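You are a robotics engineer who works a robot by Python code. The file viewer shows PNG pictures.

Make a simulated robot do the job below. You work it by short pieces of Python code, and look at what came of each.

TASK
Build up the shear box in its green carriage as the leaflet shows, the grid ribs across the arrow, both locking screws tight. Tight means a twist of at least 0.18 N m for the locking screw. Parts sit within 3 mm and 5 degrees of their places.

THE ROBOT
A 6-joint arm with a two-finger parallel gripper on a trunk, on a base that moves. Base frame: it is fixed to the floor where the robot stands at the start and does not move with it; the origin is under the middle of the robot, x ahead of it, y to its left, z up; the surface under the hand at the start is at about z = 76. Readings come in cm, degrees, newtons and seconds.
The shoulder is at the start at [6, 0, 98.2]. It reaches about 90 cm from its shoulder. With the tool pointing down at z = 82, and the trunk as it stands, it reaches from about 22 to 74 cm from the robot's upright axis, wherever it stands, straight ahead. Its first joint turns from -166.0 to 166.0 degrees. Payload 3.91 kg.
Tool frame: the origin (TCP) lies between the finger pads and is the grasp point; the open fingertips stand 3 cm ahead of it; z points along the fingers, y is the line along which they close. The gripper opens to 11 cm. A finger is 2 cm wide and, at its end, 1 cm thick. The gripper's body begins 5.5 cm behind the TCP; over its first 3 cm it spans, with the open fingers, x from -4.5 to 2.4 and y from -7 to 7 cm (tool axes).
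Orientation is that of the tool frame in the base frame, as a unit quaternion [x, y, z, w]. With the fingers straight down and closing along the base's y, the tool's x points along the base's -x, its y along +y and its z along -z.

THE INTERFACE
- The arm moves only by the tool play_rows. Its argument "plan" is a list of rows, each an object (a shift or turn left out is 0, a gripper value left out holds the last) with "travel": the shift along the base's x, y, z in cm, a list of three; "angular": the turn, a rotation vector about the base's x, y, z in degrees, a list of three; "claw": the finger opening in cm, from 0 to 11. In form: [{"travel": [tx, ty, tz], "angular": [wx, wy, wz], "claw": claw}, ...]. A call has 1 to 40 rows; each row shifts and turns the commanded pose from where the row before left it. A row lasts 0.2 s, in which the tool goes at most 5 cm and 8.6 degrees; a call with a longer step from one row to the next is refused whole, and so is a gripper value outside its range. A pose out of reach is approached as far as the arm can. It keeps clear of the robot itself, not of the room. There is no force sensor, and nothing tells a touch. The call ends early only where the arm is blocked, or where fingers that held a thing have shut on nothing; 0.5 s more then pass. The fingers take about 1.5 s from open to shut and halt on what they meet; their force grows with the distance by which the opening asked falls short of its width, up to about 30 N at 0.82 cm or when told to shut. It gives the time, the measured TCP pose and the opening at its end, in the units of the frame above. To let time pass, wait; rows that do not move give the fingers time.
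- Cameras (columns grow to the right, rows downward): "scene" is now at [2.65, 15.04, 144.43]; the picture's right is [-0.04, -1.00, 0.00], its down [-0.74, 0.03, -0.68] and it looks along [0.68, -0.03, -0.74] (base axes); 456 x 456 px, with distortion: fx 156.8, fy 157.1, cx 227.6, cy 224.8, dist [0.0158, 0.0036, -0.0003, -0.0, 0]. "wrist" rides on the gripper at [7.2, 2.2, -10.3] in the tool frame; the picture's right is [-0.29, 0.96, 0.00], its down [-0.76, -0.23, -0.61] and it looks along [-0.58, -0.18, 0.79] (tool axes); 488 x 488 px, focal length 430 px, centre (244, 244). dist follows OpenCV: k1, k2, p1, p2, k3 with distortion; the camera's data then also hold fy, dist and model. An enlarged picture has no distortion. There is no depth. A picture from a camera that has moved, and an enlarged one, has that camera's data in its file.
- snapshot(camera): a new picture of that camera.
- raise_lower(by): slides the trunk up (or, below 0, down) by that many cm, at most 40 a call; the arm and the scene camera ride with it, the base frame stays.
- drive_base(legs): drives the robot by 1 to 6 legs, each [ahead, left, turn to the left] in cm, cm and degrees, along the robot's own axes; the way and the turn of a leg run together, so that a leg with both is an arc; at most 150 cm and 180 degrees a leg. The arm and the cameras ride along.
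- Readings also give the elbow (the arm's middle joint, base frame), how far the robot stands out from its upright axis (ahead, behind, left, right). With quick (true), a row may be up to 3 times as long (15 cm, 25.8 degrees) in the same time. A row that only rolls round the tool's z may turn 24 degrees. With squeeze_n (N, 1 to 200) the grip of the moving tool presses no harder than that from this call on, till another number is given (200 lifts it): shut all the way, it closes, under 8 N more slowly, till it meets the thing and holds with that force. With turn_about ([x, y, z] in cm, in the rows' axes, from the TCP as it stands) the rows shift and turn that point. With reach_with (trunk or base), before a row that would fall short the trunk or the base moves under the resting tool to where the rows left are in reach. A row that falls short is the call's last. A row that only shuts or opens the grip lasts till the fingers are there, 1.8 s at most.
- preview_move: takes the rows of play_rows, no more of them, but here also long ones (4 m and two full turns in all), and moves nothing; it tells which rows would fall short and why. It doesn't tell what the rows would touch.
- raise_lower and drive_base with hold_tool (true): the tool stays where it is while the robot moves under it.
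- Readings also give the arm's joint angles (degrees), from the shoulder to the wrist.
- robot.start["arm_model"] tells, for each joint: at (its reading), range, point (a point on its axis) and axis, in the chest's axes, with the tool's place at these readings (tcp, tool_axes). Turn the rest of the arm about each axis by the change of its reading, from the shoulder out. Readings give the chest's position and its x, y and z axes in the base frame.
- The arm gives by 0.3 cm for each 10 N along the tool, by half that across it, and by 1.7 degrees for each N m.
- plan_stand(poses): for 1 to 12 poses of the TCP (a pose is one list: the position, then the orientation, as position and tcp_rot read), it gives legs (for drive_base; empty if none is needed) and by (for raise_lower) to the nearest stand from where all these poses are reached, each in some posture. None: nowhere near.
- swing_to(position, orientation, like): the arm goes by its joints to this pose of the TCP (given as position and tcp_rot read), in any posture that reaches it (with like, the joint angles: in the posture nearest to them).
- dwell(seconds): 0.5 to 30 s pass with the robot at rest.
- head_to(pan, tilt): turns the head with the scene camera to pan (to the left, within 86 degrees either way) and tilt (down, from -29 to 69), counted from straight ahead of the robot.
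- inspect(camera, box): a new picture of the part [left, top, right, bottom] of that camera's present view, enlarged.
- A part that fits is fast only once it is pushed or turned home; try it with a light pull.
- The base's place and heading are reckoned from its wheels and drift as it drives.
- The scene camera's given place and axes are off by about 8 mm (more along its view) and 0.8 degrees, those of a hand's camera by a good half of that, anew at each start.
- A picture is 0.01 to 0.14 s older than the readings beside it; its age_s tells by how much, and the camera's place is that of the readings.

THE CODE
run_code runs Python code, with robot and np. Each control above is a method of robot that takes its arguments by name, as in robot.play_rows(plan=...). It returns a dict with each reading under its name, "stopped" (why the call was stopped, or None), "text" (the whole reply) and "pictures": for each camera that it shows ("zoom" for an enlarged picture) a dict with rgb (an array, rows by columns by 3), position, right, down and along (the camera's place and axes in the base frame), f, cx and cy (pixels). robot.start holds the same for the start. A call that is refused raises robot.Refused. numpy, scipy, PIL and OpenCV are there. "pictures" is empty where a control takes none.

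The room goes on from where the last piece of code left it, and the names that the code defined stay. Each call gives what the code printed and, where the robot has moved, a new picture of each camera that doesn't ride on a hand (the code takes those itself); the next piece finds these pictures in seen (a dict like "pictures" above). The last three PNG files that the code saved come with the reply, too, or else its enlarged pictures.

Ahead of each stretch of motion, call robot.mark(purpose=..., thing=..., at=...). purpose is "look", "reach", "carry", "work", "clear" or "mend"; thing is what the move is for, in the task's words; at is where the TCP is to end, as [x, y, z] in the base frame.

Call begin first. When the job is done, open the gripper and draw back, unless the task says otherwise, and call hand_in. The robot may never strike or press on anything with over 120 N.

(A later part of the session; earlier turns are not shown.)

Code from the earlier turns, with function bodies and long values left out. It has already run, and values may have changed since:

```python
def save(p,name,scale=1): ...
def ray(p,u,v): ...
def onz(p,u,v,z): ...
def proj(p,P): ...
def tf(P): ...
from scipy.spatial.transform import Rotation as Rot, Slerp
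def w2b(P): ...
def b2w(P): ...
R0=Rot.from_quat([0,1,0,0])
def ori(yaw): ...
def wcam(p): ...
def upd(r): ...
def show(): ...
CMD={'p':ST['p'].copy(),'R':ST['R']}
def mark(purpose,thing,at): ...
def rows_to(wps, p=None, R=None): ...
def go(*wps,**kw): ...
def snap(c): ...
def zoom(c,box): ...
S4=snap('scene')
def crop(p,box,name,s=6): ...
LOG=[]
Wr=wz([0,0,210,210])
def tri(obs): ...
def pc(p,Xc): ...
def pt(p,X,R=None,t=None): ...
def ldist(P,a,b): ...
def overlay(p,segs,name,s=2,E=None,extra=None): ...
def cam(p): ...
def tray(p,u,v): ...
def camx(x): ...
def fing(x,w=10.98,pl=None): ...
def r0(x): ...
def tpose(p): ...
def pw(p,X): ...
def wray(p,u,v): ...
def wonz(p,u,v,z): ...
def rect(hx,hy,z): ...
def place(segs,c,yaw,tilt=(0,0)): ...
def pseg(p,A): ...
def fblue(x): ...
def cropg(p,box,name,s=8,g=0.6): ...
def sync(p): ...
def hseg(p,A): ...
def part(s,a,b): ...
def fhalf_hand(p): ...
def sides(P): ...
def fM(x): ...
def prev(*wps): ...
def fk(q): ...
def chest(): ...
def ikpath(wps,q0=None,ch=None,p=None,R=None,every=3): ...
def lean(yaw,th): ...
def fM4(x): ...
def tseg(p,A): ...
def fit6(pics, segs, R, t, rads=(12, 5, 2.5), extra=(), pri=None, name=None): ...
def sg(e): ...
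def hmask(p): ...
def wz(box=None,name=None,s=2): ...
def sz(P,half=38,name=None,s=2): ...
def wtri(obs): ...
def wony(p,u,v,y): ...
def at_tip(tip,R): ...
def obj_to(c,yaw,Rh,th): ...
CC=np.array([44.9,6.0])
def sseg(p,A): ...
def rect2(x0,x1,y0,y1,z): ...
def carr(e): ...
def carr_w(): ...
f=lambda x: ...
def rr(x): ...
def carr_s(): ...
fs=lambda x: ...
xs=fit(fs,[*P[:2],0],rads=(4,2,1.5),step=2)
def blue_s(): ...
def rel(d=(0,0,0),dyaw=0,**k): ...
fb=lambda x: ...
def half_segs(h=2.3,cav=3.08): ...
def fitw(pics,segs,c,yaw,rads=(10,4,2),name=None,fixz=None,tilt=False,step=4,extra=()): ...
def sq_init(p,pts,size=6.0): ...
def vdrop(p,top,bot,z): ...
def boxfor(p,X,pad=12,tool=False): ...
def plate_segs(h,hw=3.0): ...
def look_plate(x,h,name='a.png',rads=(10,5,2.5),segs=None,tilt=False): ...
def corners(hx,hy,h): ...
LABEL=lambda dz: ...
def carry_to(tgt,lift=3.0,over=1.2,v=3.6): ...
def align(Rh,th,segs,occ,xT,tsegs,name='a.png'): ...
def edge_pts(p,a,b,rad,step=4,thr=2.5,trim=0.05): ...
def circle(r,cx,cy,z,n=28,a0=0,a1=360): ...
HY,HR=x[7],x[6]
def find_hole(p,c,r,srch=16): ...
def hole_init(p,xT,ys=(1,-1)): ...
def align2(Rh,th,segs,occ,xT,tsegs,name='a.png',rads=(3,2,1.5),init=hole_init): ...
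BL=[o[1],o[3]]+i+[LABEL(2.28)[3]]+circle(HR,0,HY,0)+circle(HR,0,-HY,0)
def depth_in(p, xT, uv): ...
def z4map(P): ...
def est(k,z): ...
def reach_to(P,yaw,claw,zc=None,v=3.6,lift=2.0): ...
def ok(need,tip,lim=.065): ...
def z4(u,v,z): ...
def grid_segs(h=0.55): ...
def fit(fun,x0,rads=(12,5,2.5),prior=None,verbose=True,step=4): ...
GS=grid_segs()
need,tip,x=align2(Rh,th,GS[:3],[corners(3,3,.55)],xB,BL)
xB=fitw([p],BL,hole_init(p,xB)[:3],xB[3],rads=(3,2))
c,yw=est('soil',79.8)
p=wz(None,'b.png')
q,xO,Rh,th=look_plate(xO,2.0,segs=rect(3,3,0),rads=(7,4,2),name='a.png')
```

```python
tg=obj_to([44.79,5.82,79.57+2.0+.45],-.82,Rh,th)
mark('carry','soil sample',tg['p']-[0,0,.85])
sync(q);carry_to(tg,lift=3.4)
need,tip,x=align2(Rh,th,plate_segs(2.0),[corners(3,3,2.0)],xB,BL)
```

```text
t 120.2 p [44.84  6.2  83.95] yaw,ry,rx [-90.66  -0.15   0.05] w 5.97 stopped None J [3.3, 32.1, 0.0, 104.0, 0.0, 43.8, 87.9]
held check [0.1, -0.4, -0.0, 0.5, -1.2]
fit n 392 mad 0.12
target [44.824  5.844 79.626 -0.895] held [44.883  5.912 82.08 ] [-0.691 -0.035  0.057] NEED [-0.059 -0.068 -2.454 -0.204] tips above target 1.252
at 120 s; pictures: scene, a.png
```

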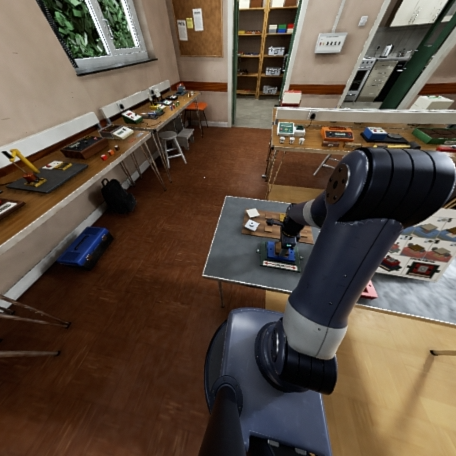

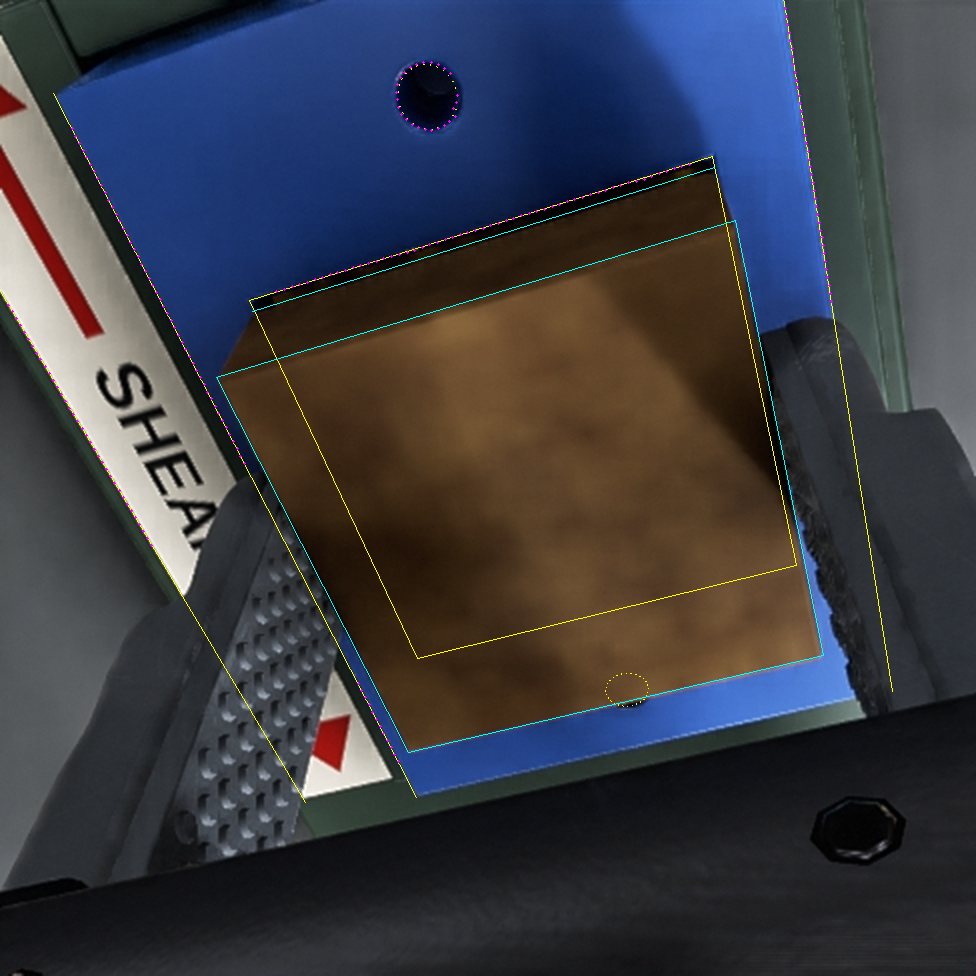

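```python
go(rel([need[0],need[1],-.25],need[3]*.7),rel([need[0],need[1],-.84],need[3]*.7,v=.2))
h1=lambda p,x:hole_init(p,x,(1,))
need,tip,x=align2(Rh,th,rect(3,3,0),[corners(3,3,2.0)],xB,BL,init=h1)
if -1.75<need[2]<-1.4:
    mark('clear','soil sample',CMD['p']);go(dict(claw=7.6),squeeze_n=200)
    p=wz(None,'b.png')
```

```text
t 121.5 p [44.86  6.08 83.02] yaw,ry,rx [-91.17  -0.26  -0.01] w 5.97 stopped None J [3.4, 33.1, 0.0, 104.3, 0.0, 42.5, 88.4]
held check [0.2, -0.1, 0.0, 0.5]
fit n 332 mad 0.13
target [44.826  5.859 79.532 -0.786] held [44.833  5.854 81.21 ] [-1.172 -0.05   0.117] NEED [-0.007  0.005 -1.678  0.386] tips above target 0.476
t 122.0 p [44.67  6.03 83.13] yaw,ry,rx [-91.17  -0.2   -0.11] w 7.61 stopped None J [3.6, 33.1, 0.0, 104.3, -0.1, 42.5, 88.3]
at 122 s; pictures: scene, a.png, b.png
```

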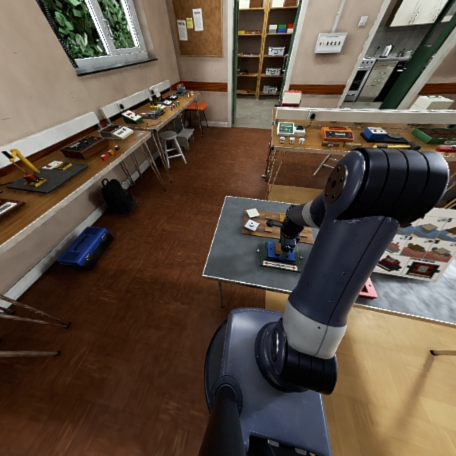

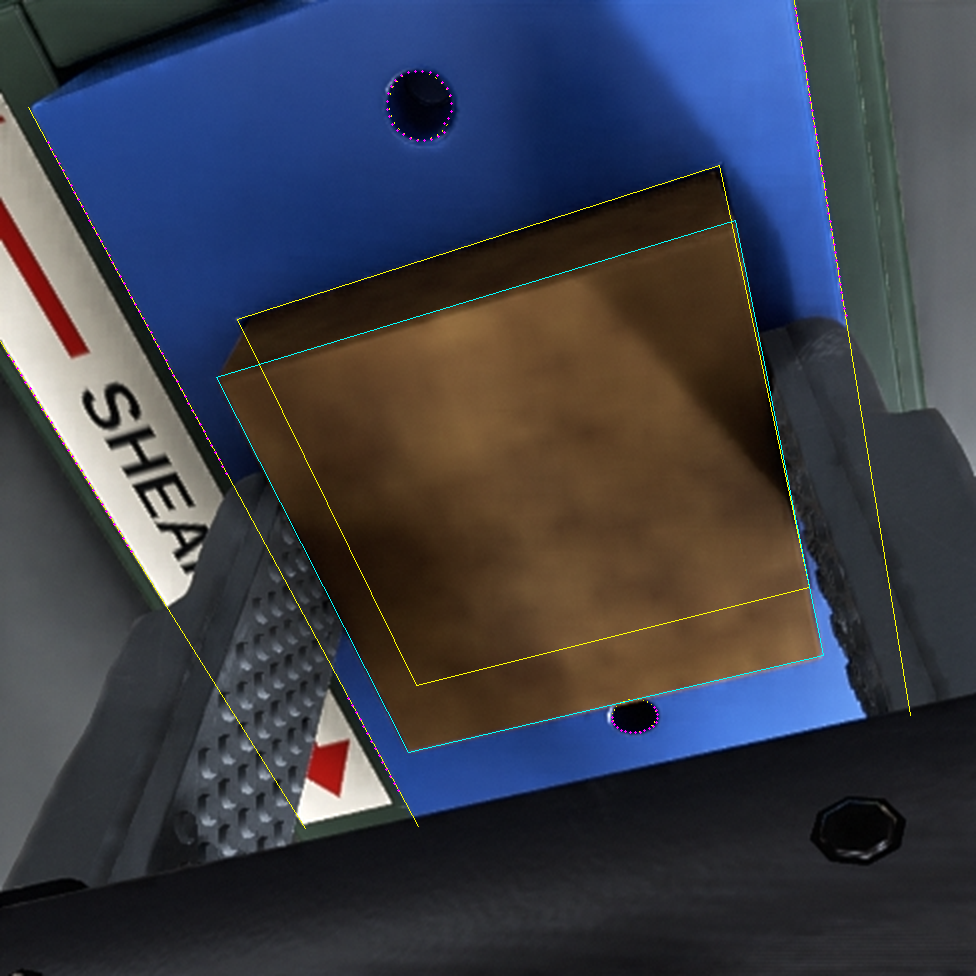

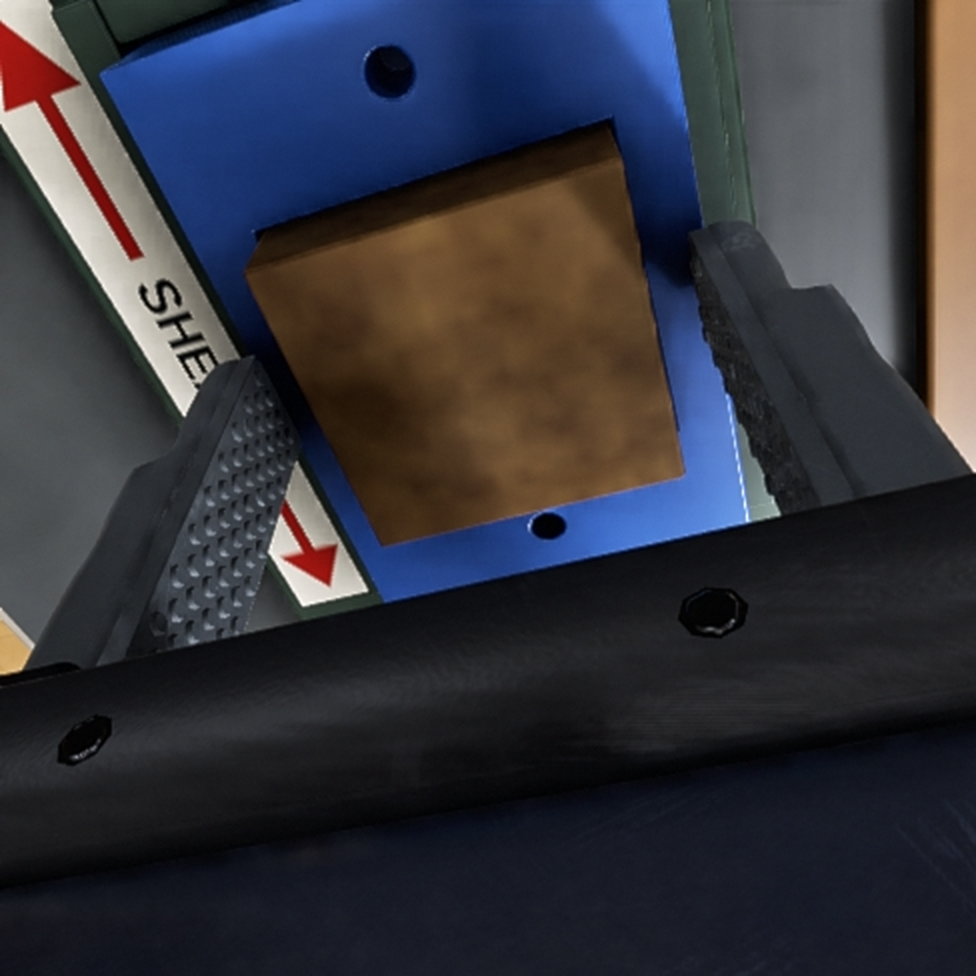

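```python
xB=fitw([p],[s for k,s in enumerate(BL) if k not in(2,3,4,5)],hole_init(p,xB)[:3],xB[3],rads=(3,2))
xSoil=fitw([p],rect(3,3,0),xB[:3]+[0,0,1.6],-1.1,rads=(5,3,2),tilt=True);print(xB,xSoil,xSoil-xB)
SOILREL=(xSoil-xB)[:4]
P=z4map(np.array([onz(S4,u/2,v/2,79.1) for u,v in [(635,536),(697,543),(709,583),(642,575)]]));c=P.mean(0);print(c,sides(P).T)
xr=fitw([Wr],half_segs(),*sq_init(Wr,[(224,411),(575,293),(739,651),(419,746)],6.16)[:2],rads=(5,3,2));print(xr)
sync(p);p0=CMD['p'].copy()
mark('reach','red upper half',c+[0,0,.7])
go(dict(p=p0+[0,0,2.6],v=1.3),dict(p=[42.5,3,87.3],claw=10.2,v=2.5),dict(p=[36.5,-8,87.3],v=3.6),dict(p=c+[0,2,7],v=3.6),dict(p=c+[0,.5,5.3],yaw=xr[3]-90,v=1.5))
p=wz(None,'a.png')
```

```text
fit n 181 mad 0.09
fit n 152 mad 0.14
[44.807  5.789 79.644 -0.817  0.    -0.   ] [44.801  5.75  81.109 -1.131 -0.045  0.271] [-0.007 -0.039  1.465 -0.314 -0.045  0.271]
[ 34.882 -23.896  79.25 ] [[ 12.646   8.397  12.543   8.472]
 [-87.91  176.528  92.474  -2.721]]
fit n 443 mad 0.09
[ 33.765 -23.987  79.162   0.483  -0.      0.   ]
t 125.8 p [ 34.91 -23.21  84.53] yaw,ry,rx [-89.27   0.21  -0.15] w 10.16 stopped None J [48.4, 35.6, 0.0, 96.0, -0.4, 48.5, 41.7]
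at 126 s; pictures: scene, a.png
```

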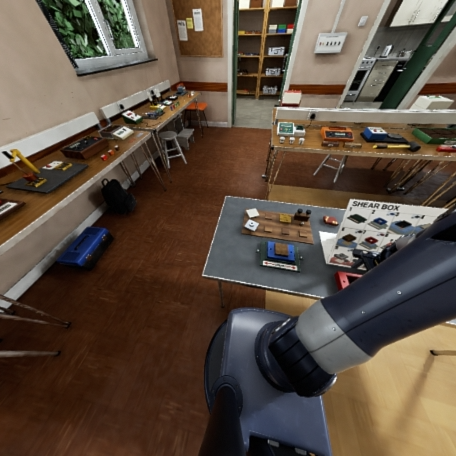

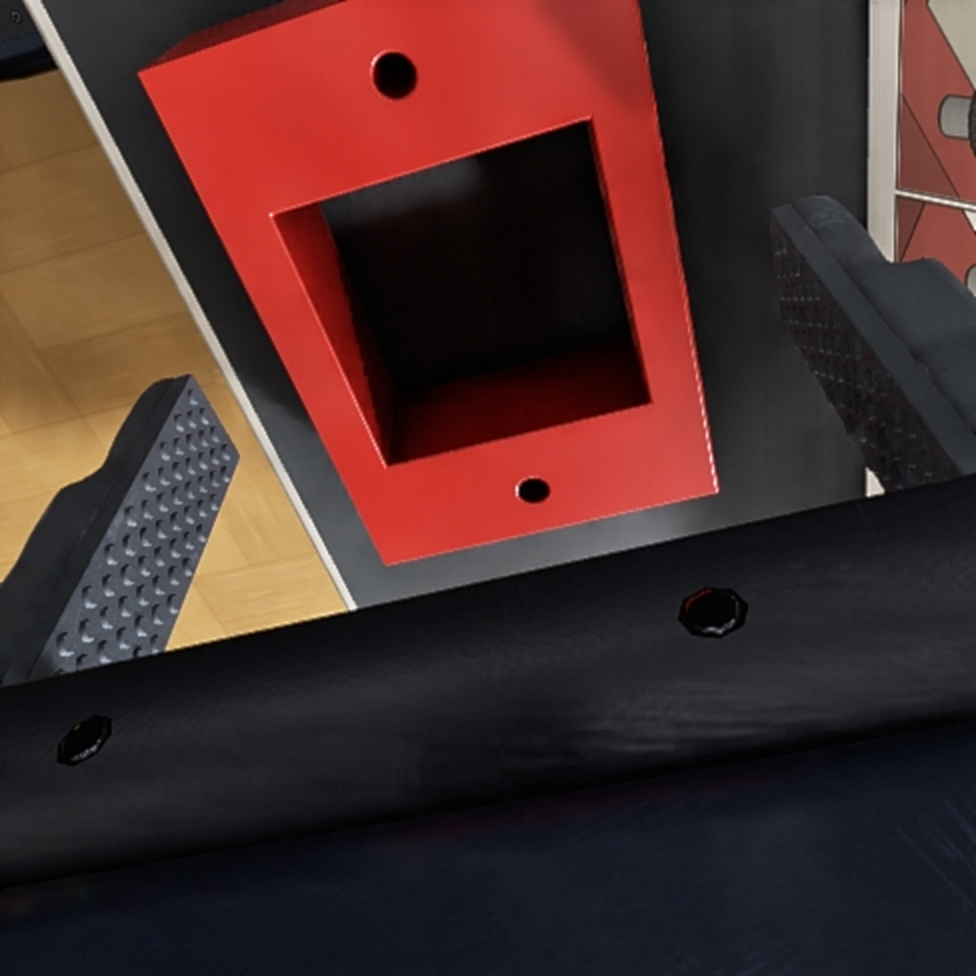

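```python
RS=half_segs()+circle(.36,0,HY,0)+circle(.36,0,-HY,0)
c,a,_=sq_init(p,[(270,213),(591,117),(651,403),(386,467)],6.16)
xR=fitw([p],RS,c,a,rads=(4,2));print(xR)
x=fitw([p],lambda e:rect(4.2,6,0)+rect(e[0],e[0],0)+circle(e[1],0,e[2],0)+circle(e[1],0,-e[2],0)+[rect(e[0],e[0],-e[3])[0],rect(4.2,6,-e[3])[2]],xR[:3],xR[3],rads=(4,2),extra=[3.08,.36,4.7,3.0],name='a.png');print(x)
sync(p)
go(dict(p=xR[:3]+[0,0,3.4],yaw=xR[3]-90,v=1.2),dict(p=xR[:3]+[0,0,.7],v=1),dict(claw=0))
p=wz(None,'b.png')
R_,t_=tpose(p);Rh=R_.inv()*Rot.from_euler('z',xR[3],degrees=True);th=R_.inv().apply(xR[:3]-t_)
Rh,th,_=fit6([p],RS,Rh,th,rads=(8,4,2),name='b.png');print(th,(R0*Rh).as_euler('zyx',degrees=True),(R_*Rh).as_euler('zyx',degrees=True))
```

```text
fit n 373 mad 0.28
[ 34.564 -23.775  79.209   0.315   0.      0.   ]
fit n 410 mad 0.21
[ 34.565 -23.763  79.223   0.348   0.      0.      3.062   0.355   4.695   3.118]
t 128.3 p [ 34.65 -23.78  79.96] yaw,ry,rx [-89.79  -0.05   0.1 ] w 8.35 stopped None J [49.4, 41.5, 0.0, 96.6, 0.2, 41.9, 40.8]
fit n 297 mad 0.24
[0.011 0.028 0.724] [90.151  0.231 -0.228] [0.364 0.156 0.353]
at 128 s; pictures: scene, a.png, b.png
```

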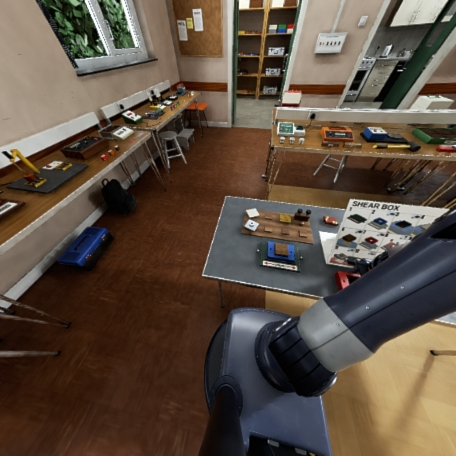

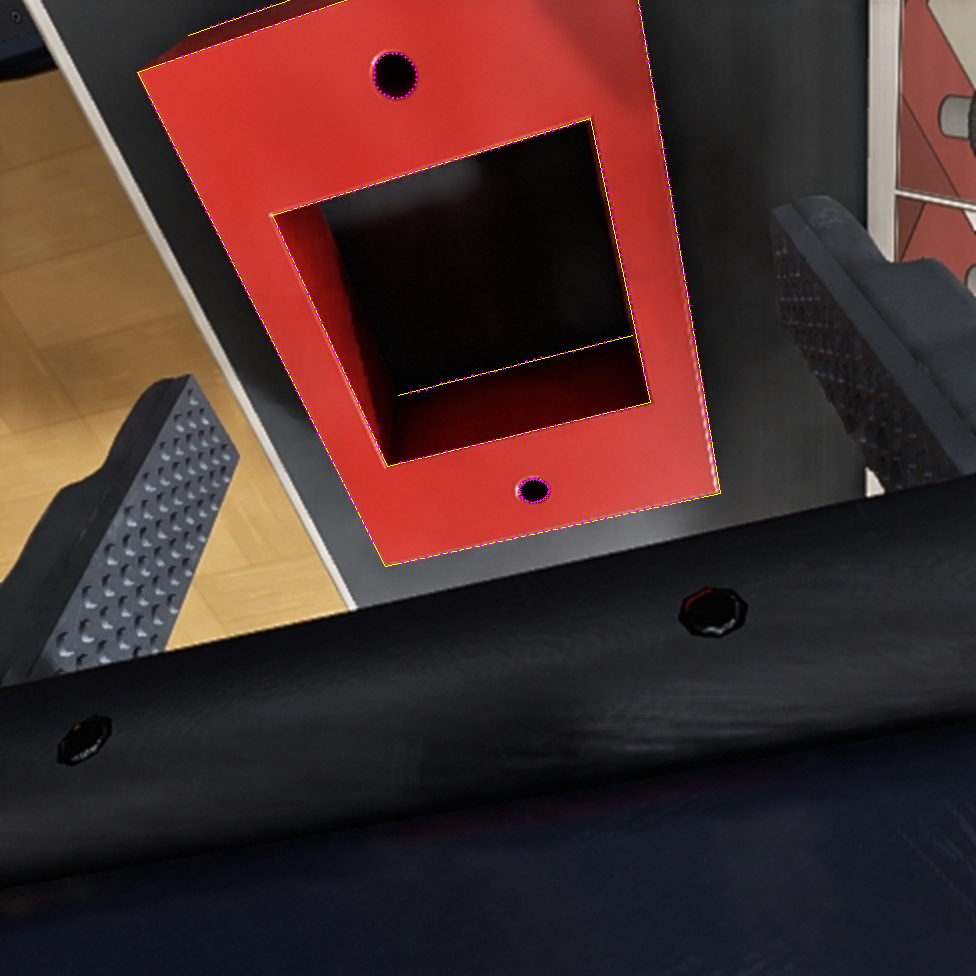

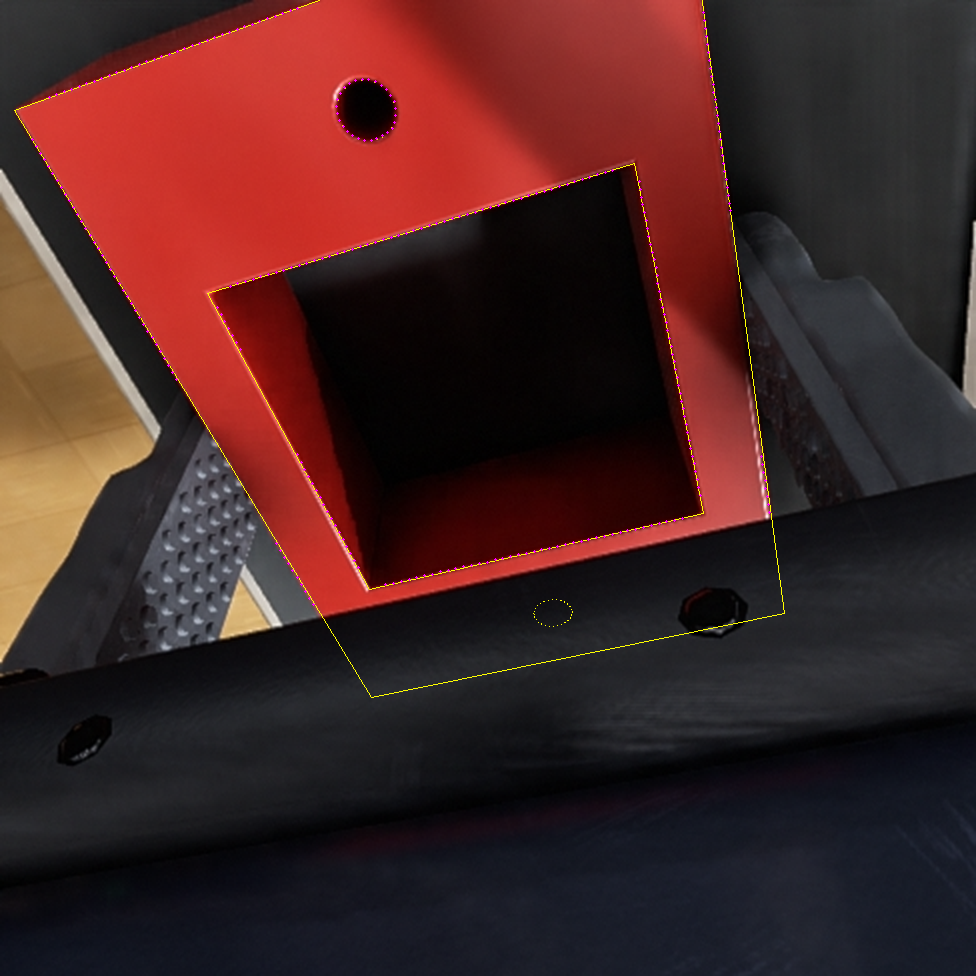

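```python
Zref=sz([*CC,80],half=30)
LAB_S=rect2(-7.42,-5.38,-7.5,7.5,-2.28)
def sfit(Z,segs,x0,z,rads=(4,2,1.5)):
    f=lambda x:sseg(Z,place(segs,[x[0],x[1],z],x[2]));x=fit(f,x0,rads=rads,step=2);sfit.S=f(x);sfit.E=fit.E;return x
lab0=sfit(Zref,LAB_S,xs,79.4)
blue0=sfit(Zref,[rect(4.2,6,0)[k] for k in(0,2,3)]+circle(.35,0,HY,0)+circle(.35,0,-HY,0),xs,79.4);print(lab0,blue0)
Rh=R_.inv()*Rot.from_euler('z',0.36,degrees=True)
Rh,th,_=fit6([p],RS,Rh,th,rads=(3,2),pri=lambda x:x[3:5]/.02);print(th)
tg=obj_to([44.80,5.80,79.58+3.0+1.6+.5],-.85,Rh,th)
mark('carry','red upper half',tg['p']-[0,0,2.1])
sync(p);p0=CMD['p'].copy()
go(dict(p=p0+[0,0,1.5],v=.8),dict(p=p0+[.2,2,4.5],v=2),dict(p=[36.8,-10,86.8],v=3),dict(p=[43,3.3,86.8],R=tg['R'],v=3),dict(p=tg['p']+[-.2,-.3,.8],v=1.8),dict(p=tg['p'],v=.5))
p=wz(None,'a.png');Zc=sz([*CC,80],half=30);cropg(Zc,(0,0,456,456),'b.png',2,.7);cropg(p,(0,0,488,488),'a.png',2,.6)
```

```text
fit n 263 mad 0.02
fit n 256 mad 0.17
[45.36   7.094  0.131] [45.449  7.001  0.101]
fit n 297 mad 0.27
[0.012 0.029 0.713]
t 132.9 p [44.77  5.86 85.41] yaw,ry,rx [-90.81  -0.05   0.1 ] w 8.35 stopped None J [4.0, 30.1, 0.0, 103.5, 0.3, 46.4, 87.3]
at 133 s; pictures: scene, b.png, a.png
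```

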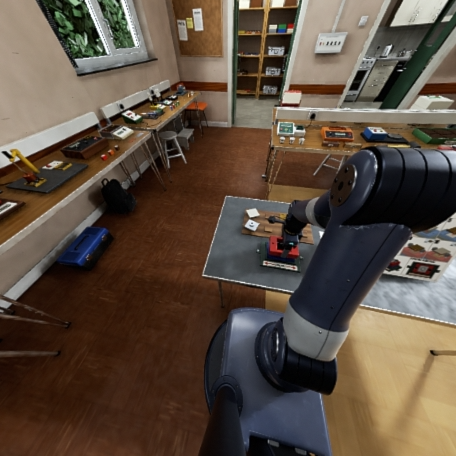

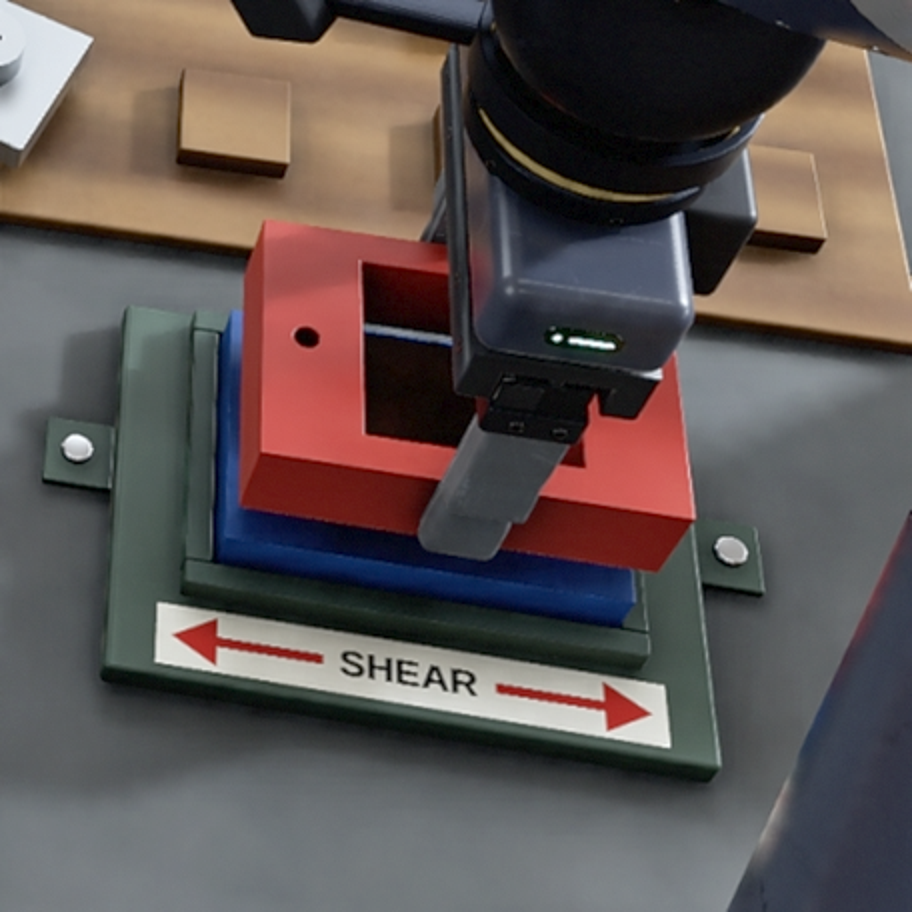

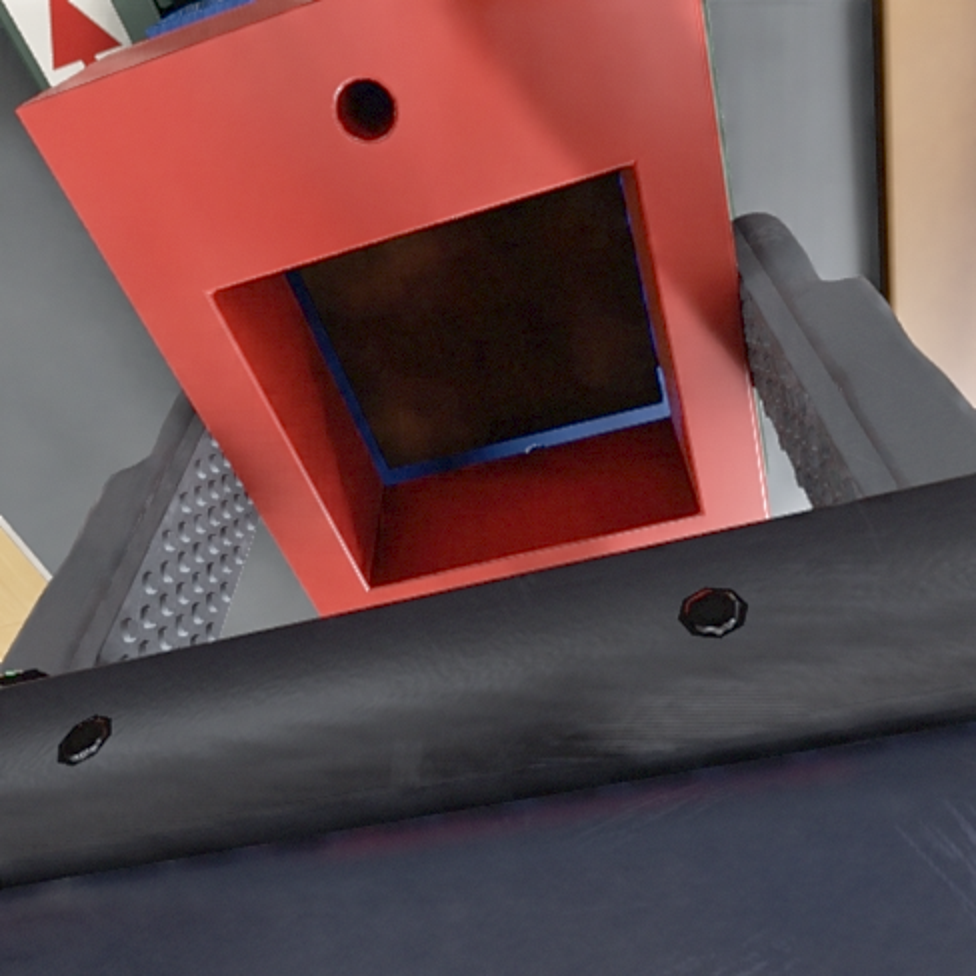

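```python
def red_check(p,dz=None):
    R_,t_=tpose(p);c=R_.apply(th)+t_;e=(R_*Rh).as_euler('zyx',degrees=True)
    Zc=sz([*CC,80],half=30);lab=sfit(Zc,LAB_S,lab0,79.4)
    dz=c[2]-79.58 if dz is None else dz
    o=rect(4.2,6,0);i=rect(3.08,3.08,0)
    S=[o[2],part(o[0],0,.6),part(o[1],.62,1),part(o[3],0,.42),part(o[3],.72,1),i[2]]+circle(.36,0,HY,0)
    red=sfit(Zc,S,blue0+lab-lab0,79.4+dz);overlay(Zc,sfit.S,'b.png',E=sfit.E)
    print('held',c,e,'dz',dz,'scene need (to blue)',blue0+lab-lab0-red);return c,e
q=wz([130,70,350,290]);o=rect(3,3,0)
xs_=fitw([q],[o[0],part(o[1],0,.75),part(o[3],.25,1)],[44.8,5.78,81.1],-1.1,rads=(5,3,2),name='a.png');print('soil',xs_)
c,e=red_check(q);print('wrist need (to soil)',xs_[:3]-c,xs_[3]-e[0])
xs2=fitw([q],[o[0],part(o[1],0,.75),part(o[3],.25,1)],[44.8,5.78,81.1],-1.1,rads=(5,3,2),fixz=79.58+1.5);print('soil fixed z',xs2[:3]-c,xs2[3]-e[0])
```

```text
fit n 178 mad 0.09
soil [44.795  5.821 81.187 -1.131  0.    -0.   ]
fit n 263 mad 0.06
fit n 258 mad 0.16
held [44.773  5.798 84.71 ] [-0.623  0.084  0.043] dz 5.130490041580032 scene need (to blue) [ 0.093 -0.011 -0.058]
wrist need (to soil) [ 0.022  0.023 -3.524] -0.507351414728651
fit n 176 mad 0.26
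soil fixed z [ 0.022 -0.048 -3.63 ] -0.5197117310398828
at 133 s; pictures: a.png, b.png
```

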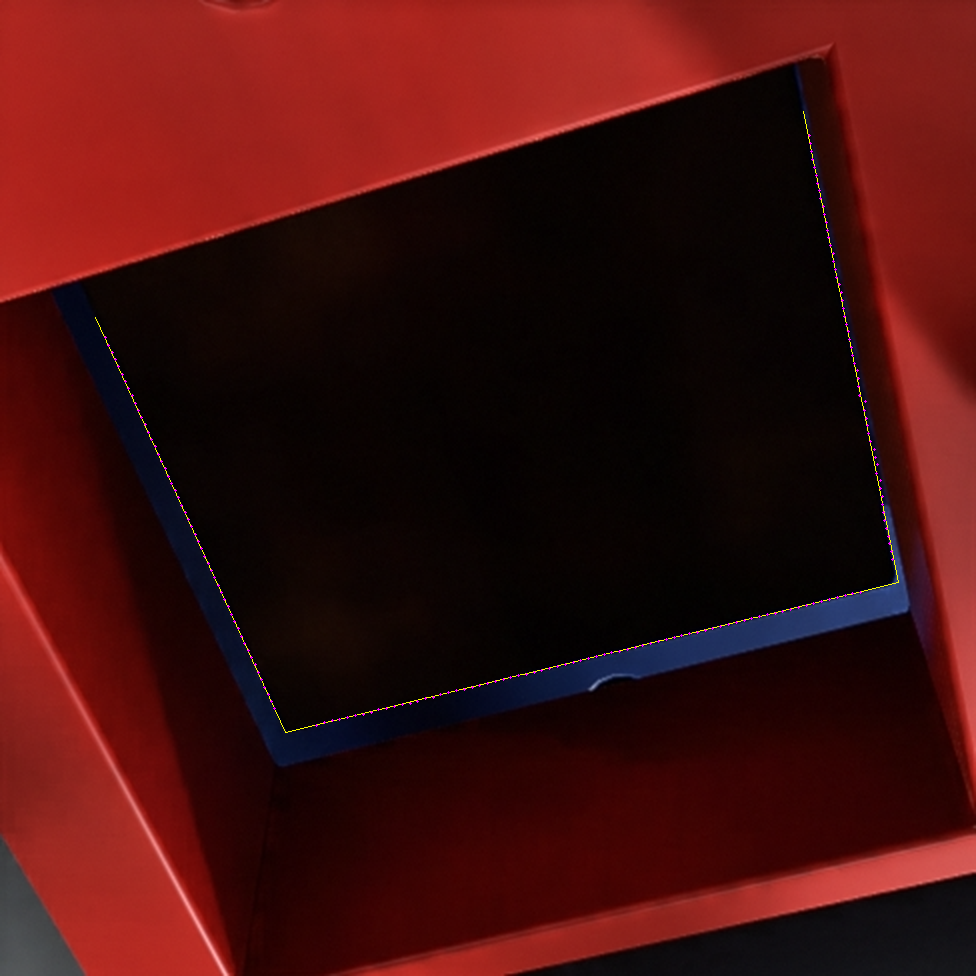

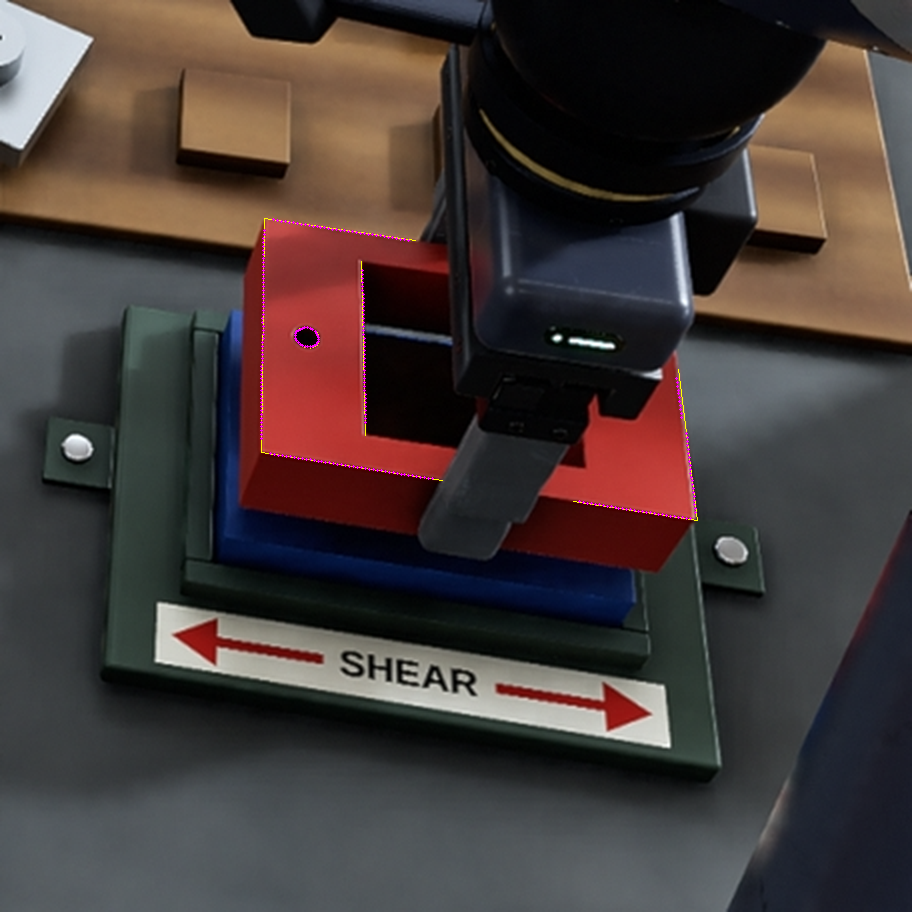

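```python
sync(q)
go(rel([.035,0,-.3],-.2),rel([.035,0,-1.8],-.2,v=.3))
p=wz(None,'a.png');c,e=red_check(p)
Zc=sz([*CC,80],half=20);cropg(Zc,(0,0,456,456),'c.png',2,.6);cropg(p,(0,0,488,488),'a.png',2,.6)
```

```text
t 134.5 p [44.97  5.89 83.48] yaw,ry,rx [-90.81   0.    -0.  ] w 8.35 stopped None J [3.9, 32.6, 0.0, 103.9, 0.2, 43.5, 87.5]
fit n 263 mad 0.06
fit n 256 mad 0.23
held [44.986  5.858 82.737] [-0.621  0.03  -0.048] dz 3.1573702964492156 scene need (to blue) [-0.127 -0.002 -0.117]
at 134 s; pictures: scene, b.png, c.png, a.png
```

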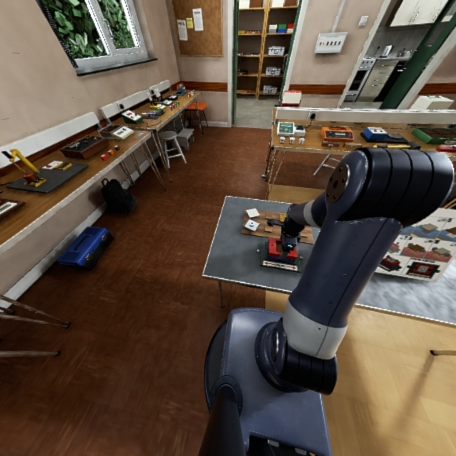

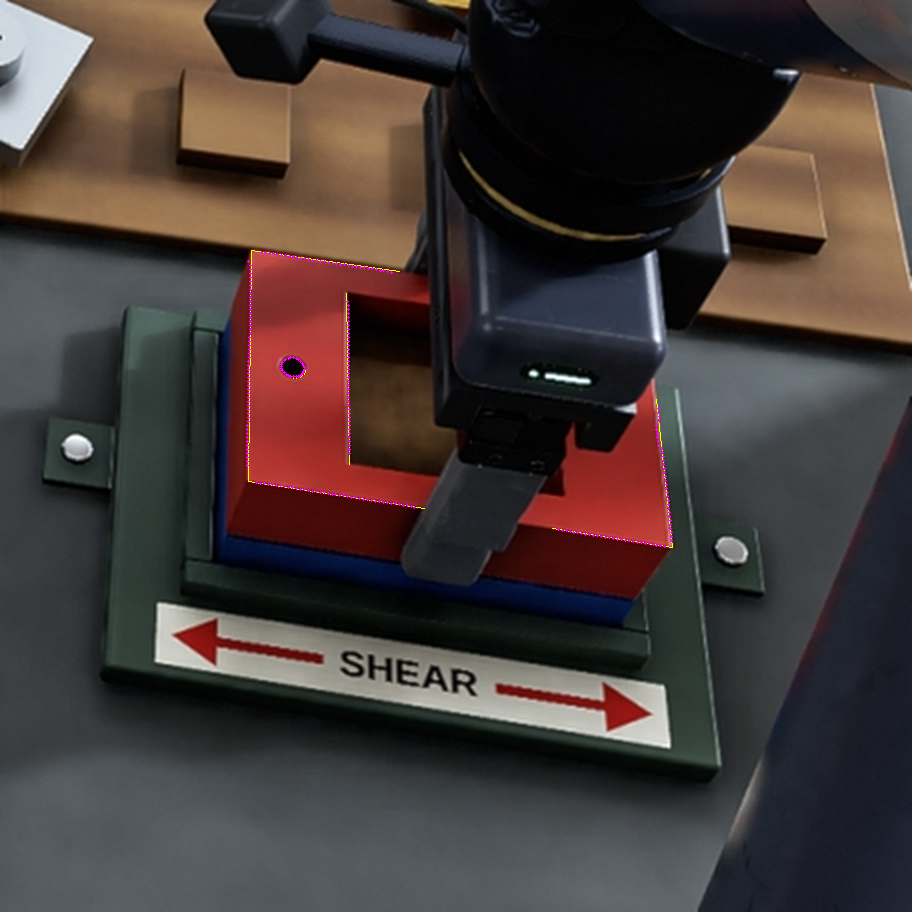

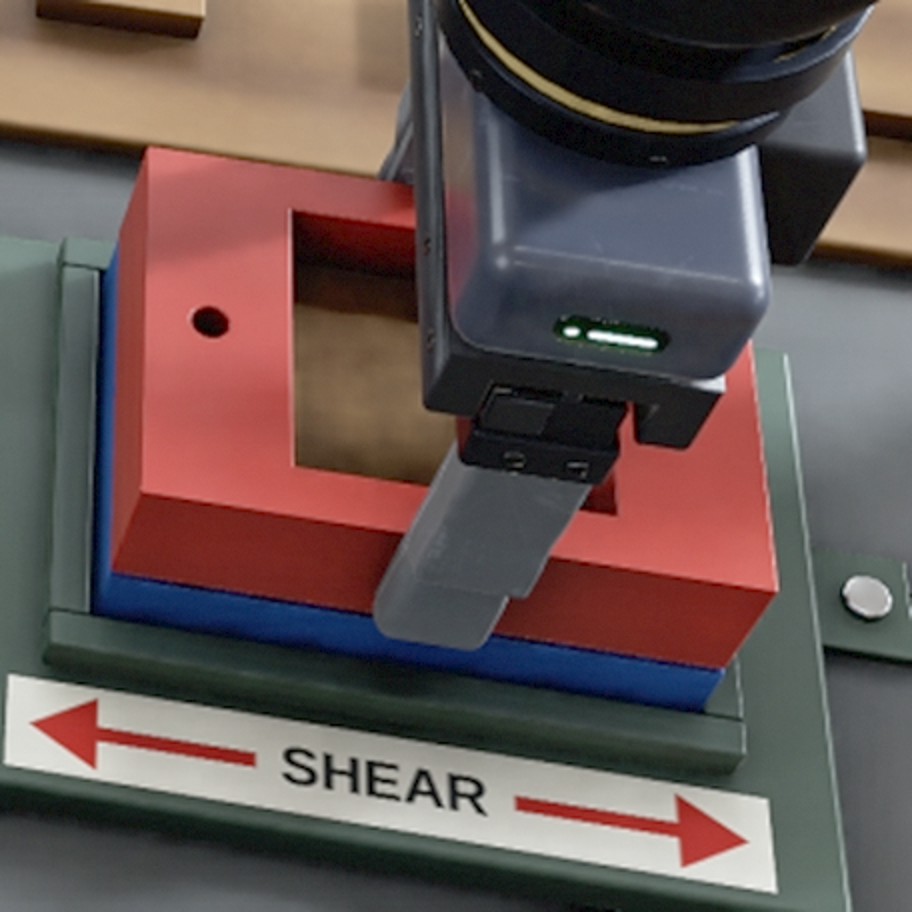

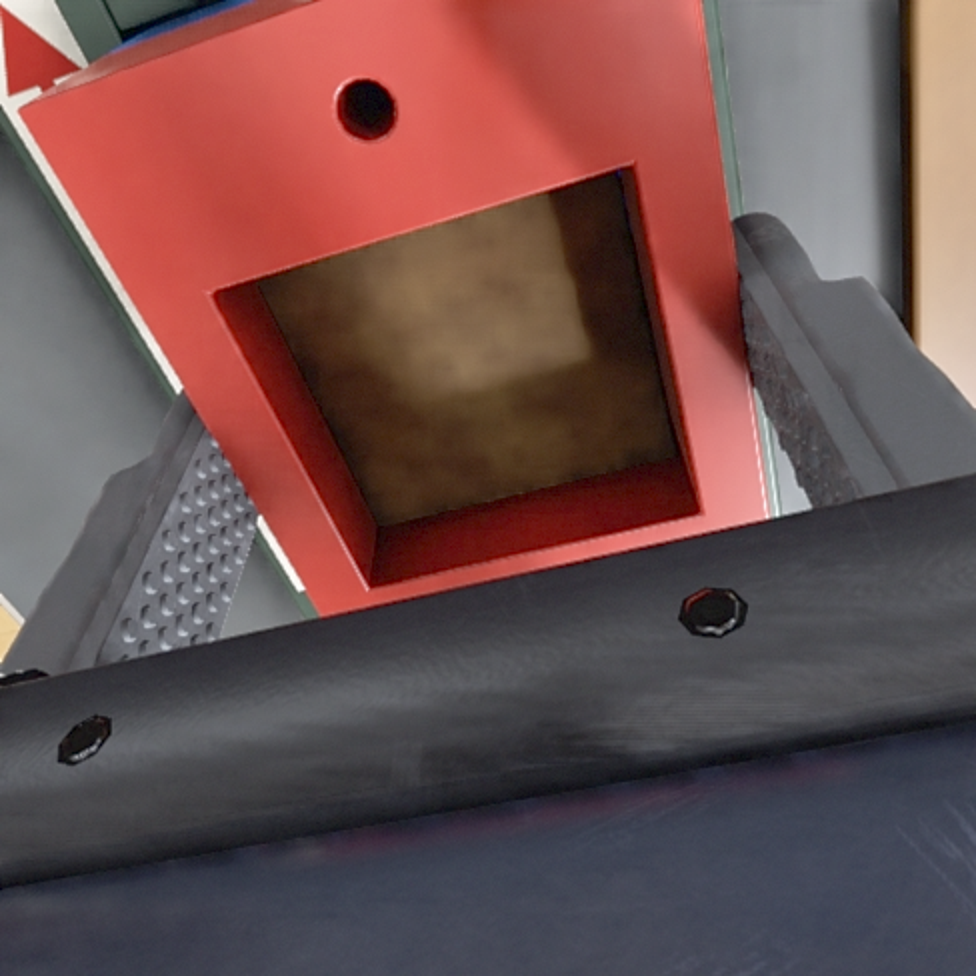

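```python
PsoilIn=[q for q in LOG if q.get('w')==7.61 and q['f']==430][-1]
def ref_segs(e): 
    return [([e[0],-7.3,-2.3],[e[0],7.3,-2.3]),([-7.2,e[1],-2.3],[-6.7,e[1],-2.3]),([-6.1,e[1],-2.3],[-5.7,e[1],-2.3]),([e[2],-6.5,-1.35],[e[2],6.5,-1.35])]
f=lambda e:pseg(PsoilIn,place(ref_segs(e),xB[:3],xB[3]))
eref=fit(f,[-7.42,5.75,5.05],rads=(4,2,1.5),step=2);print(eref);overlay(PsoilIn,f(eref),'a.png',E=fit.E)
def red_off(name='b.png'):
    p=wz();qa=wz([0,0,100,100]);qb=wz([310,0,410,100]);qc=wz([90,230,190,330])
    for q in(qa,qb,qc): q['occ']=[Rh.apply(corners(4.2,6,3.0))+th]
    x=fitw([qa,qb,qc],ref_segs(eref),[44.85,5.82,79.58],-.8,rads=(12,6,3,2),step=3,name=name)
    R_,t_=tpose(p);c=R_.apply(th)+t_;e=(R_*Rh).as_euler('zyx',degrees=True)
    print('blue',x,'need',x[:3]-c,x[3]-e[0],[len(E) for E in fit.E]);overlay(qb,pseg(qb,place(ref_segs(eref),x[:3],x[3])),'c.png');return x[:3]-c,x[3]-e[0]
nd,ny=red_off()
```

```text
fit n 139 mad 0.06
[-7.432  5.762  4.99 ]
numpy/_core/fromnumeric.py:3860: RuntimeWarning: Mean of empty slice.
  return _methods._mean(a, axis=axis, dtype=dtype,
numpy/_core/_methods.py:144: RuntimeWarning: invalid value encountered in scalar divide
  ret = ret.dtype.type(ret / rcount)
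fit n 0 mad nan
blue [-108.775 -274.215 -178.052   -0.871    0.       0.   ] need [-153.761 -280.073 -260.789] -0.25059552936351526 [0, 0, 0, 0, 0, 0, 0, 0, 0, 0, 0, 0]
at 134 s; pictures: a.png, b.png, c.png
```

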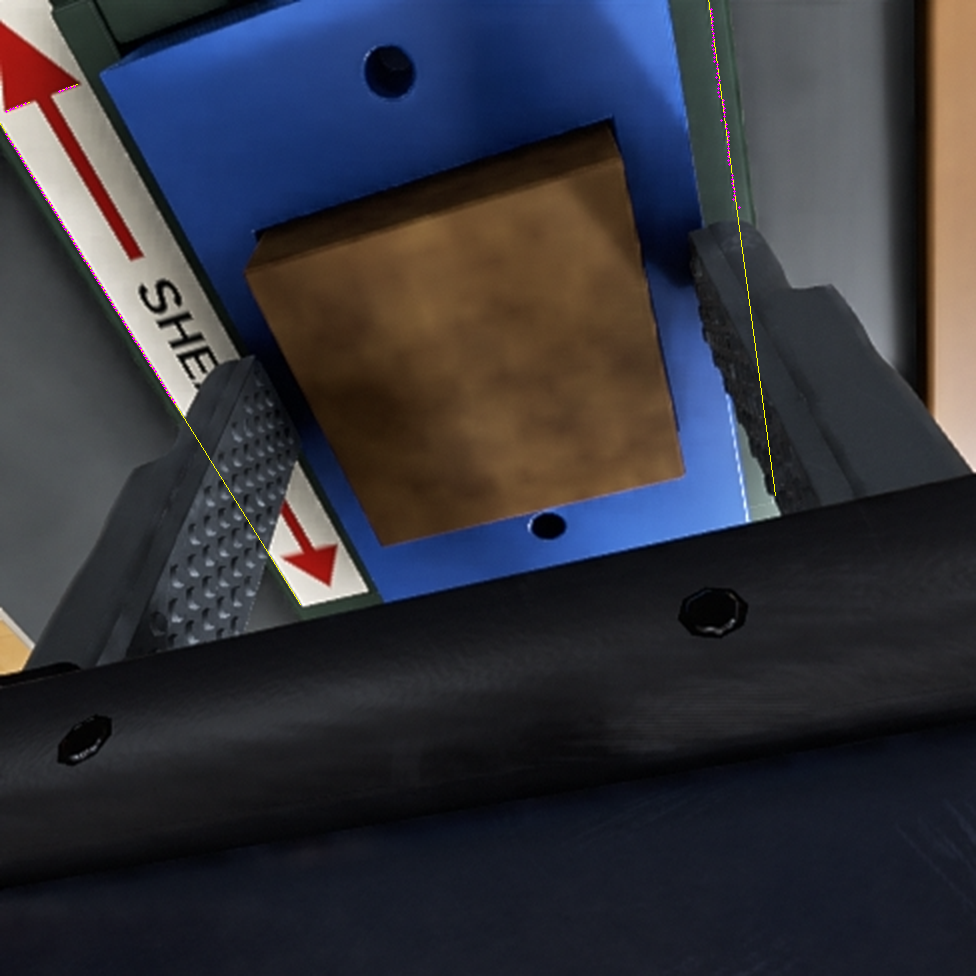

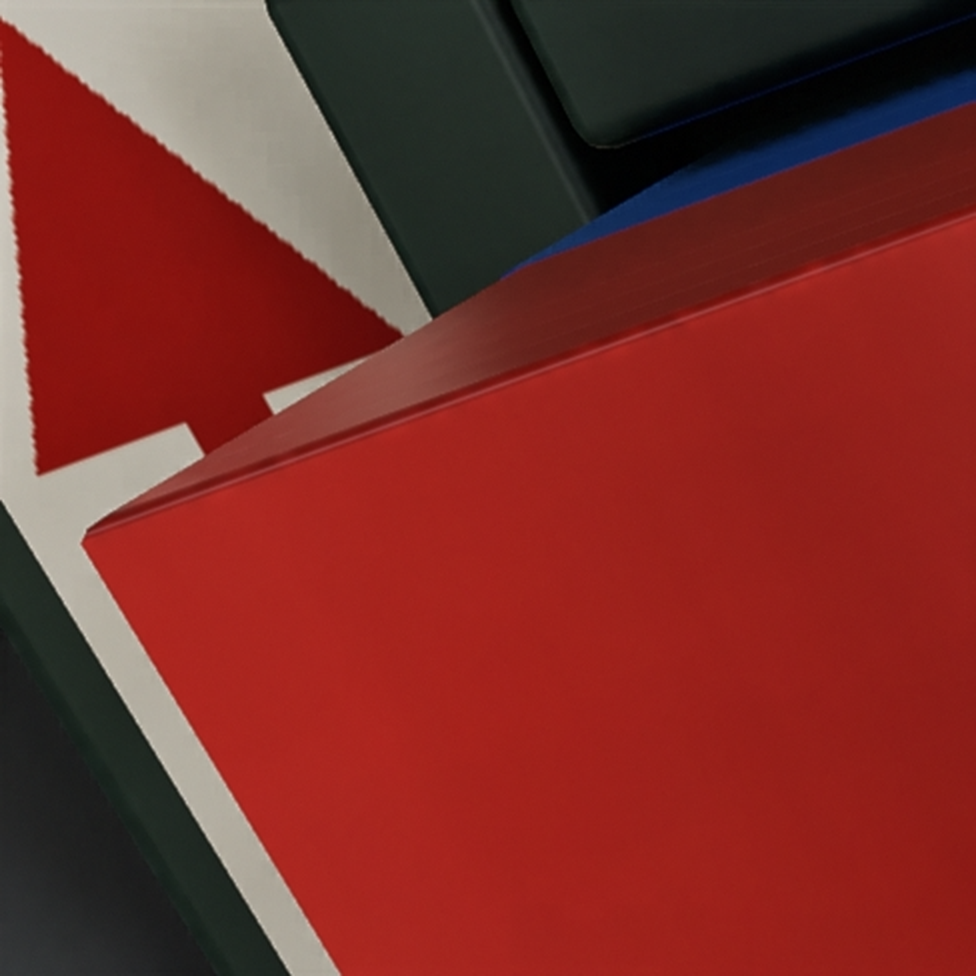

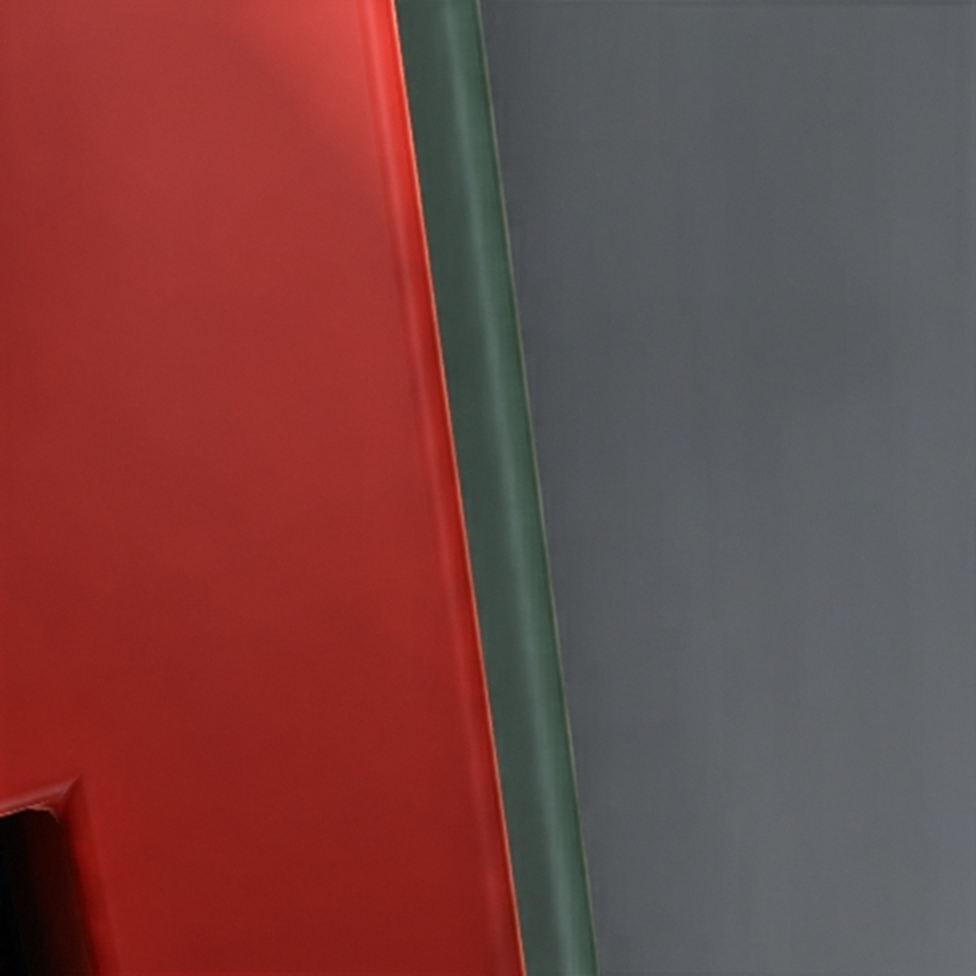

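```python
def ref_segs(e): 
    return [([e[0],-7.3,-2.3],[e[0],7.3,-2.3]),([-7.2,e[1],-2.3],[-6.7,e[1],-2.3]),([-6.1,e[1],-2.3],[-5.7,e[1],-2.3]),([e[2],-6.5,-2.35],[e[2],7.5,-2.35])]
e2=Rot.from_euler('z',-xB[3],degrees=True).apply(wonz(PsoilIn,741/2,100/2,xB[2]-2.35)-xB[:3])[0]
eref=fit(f,[-7.42,5.75,e2],rads=(2,1.5),step=2);print(eref)
nd,ny=red_off()
```

```text
fit n 144 mad 0.05
[-7.432  5.762  5.489]
fit n 300 mad 0.09
blue [44.873  5.835 79.519 -0.845  0.    -0.   ] need [-0.113 -0.023 -3.219] -0.22426793412561175 [90, 19, 8, 0, 0, 0, 0, 162, 21, 0, 0, 0]
at 134 s; pictures: b.png, c.png
```

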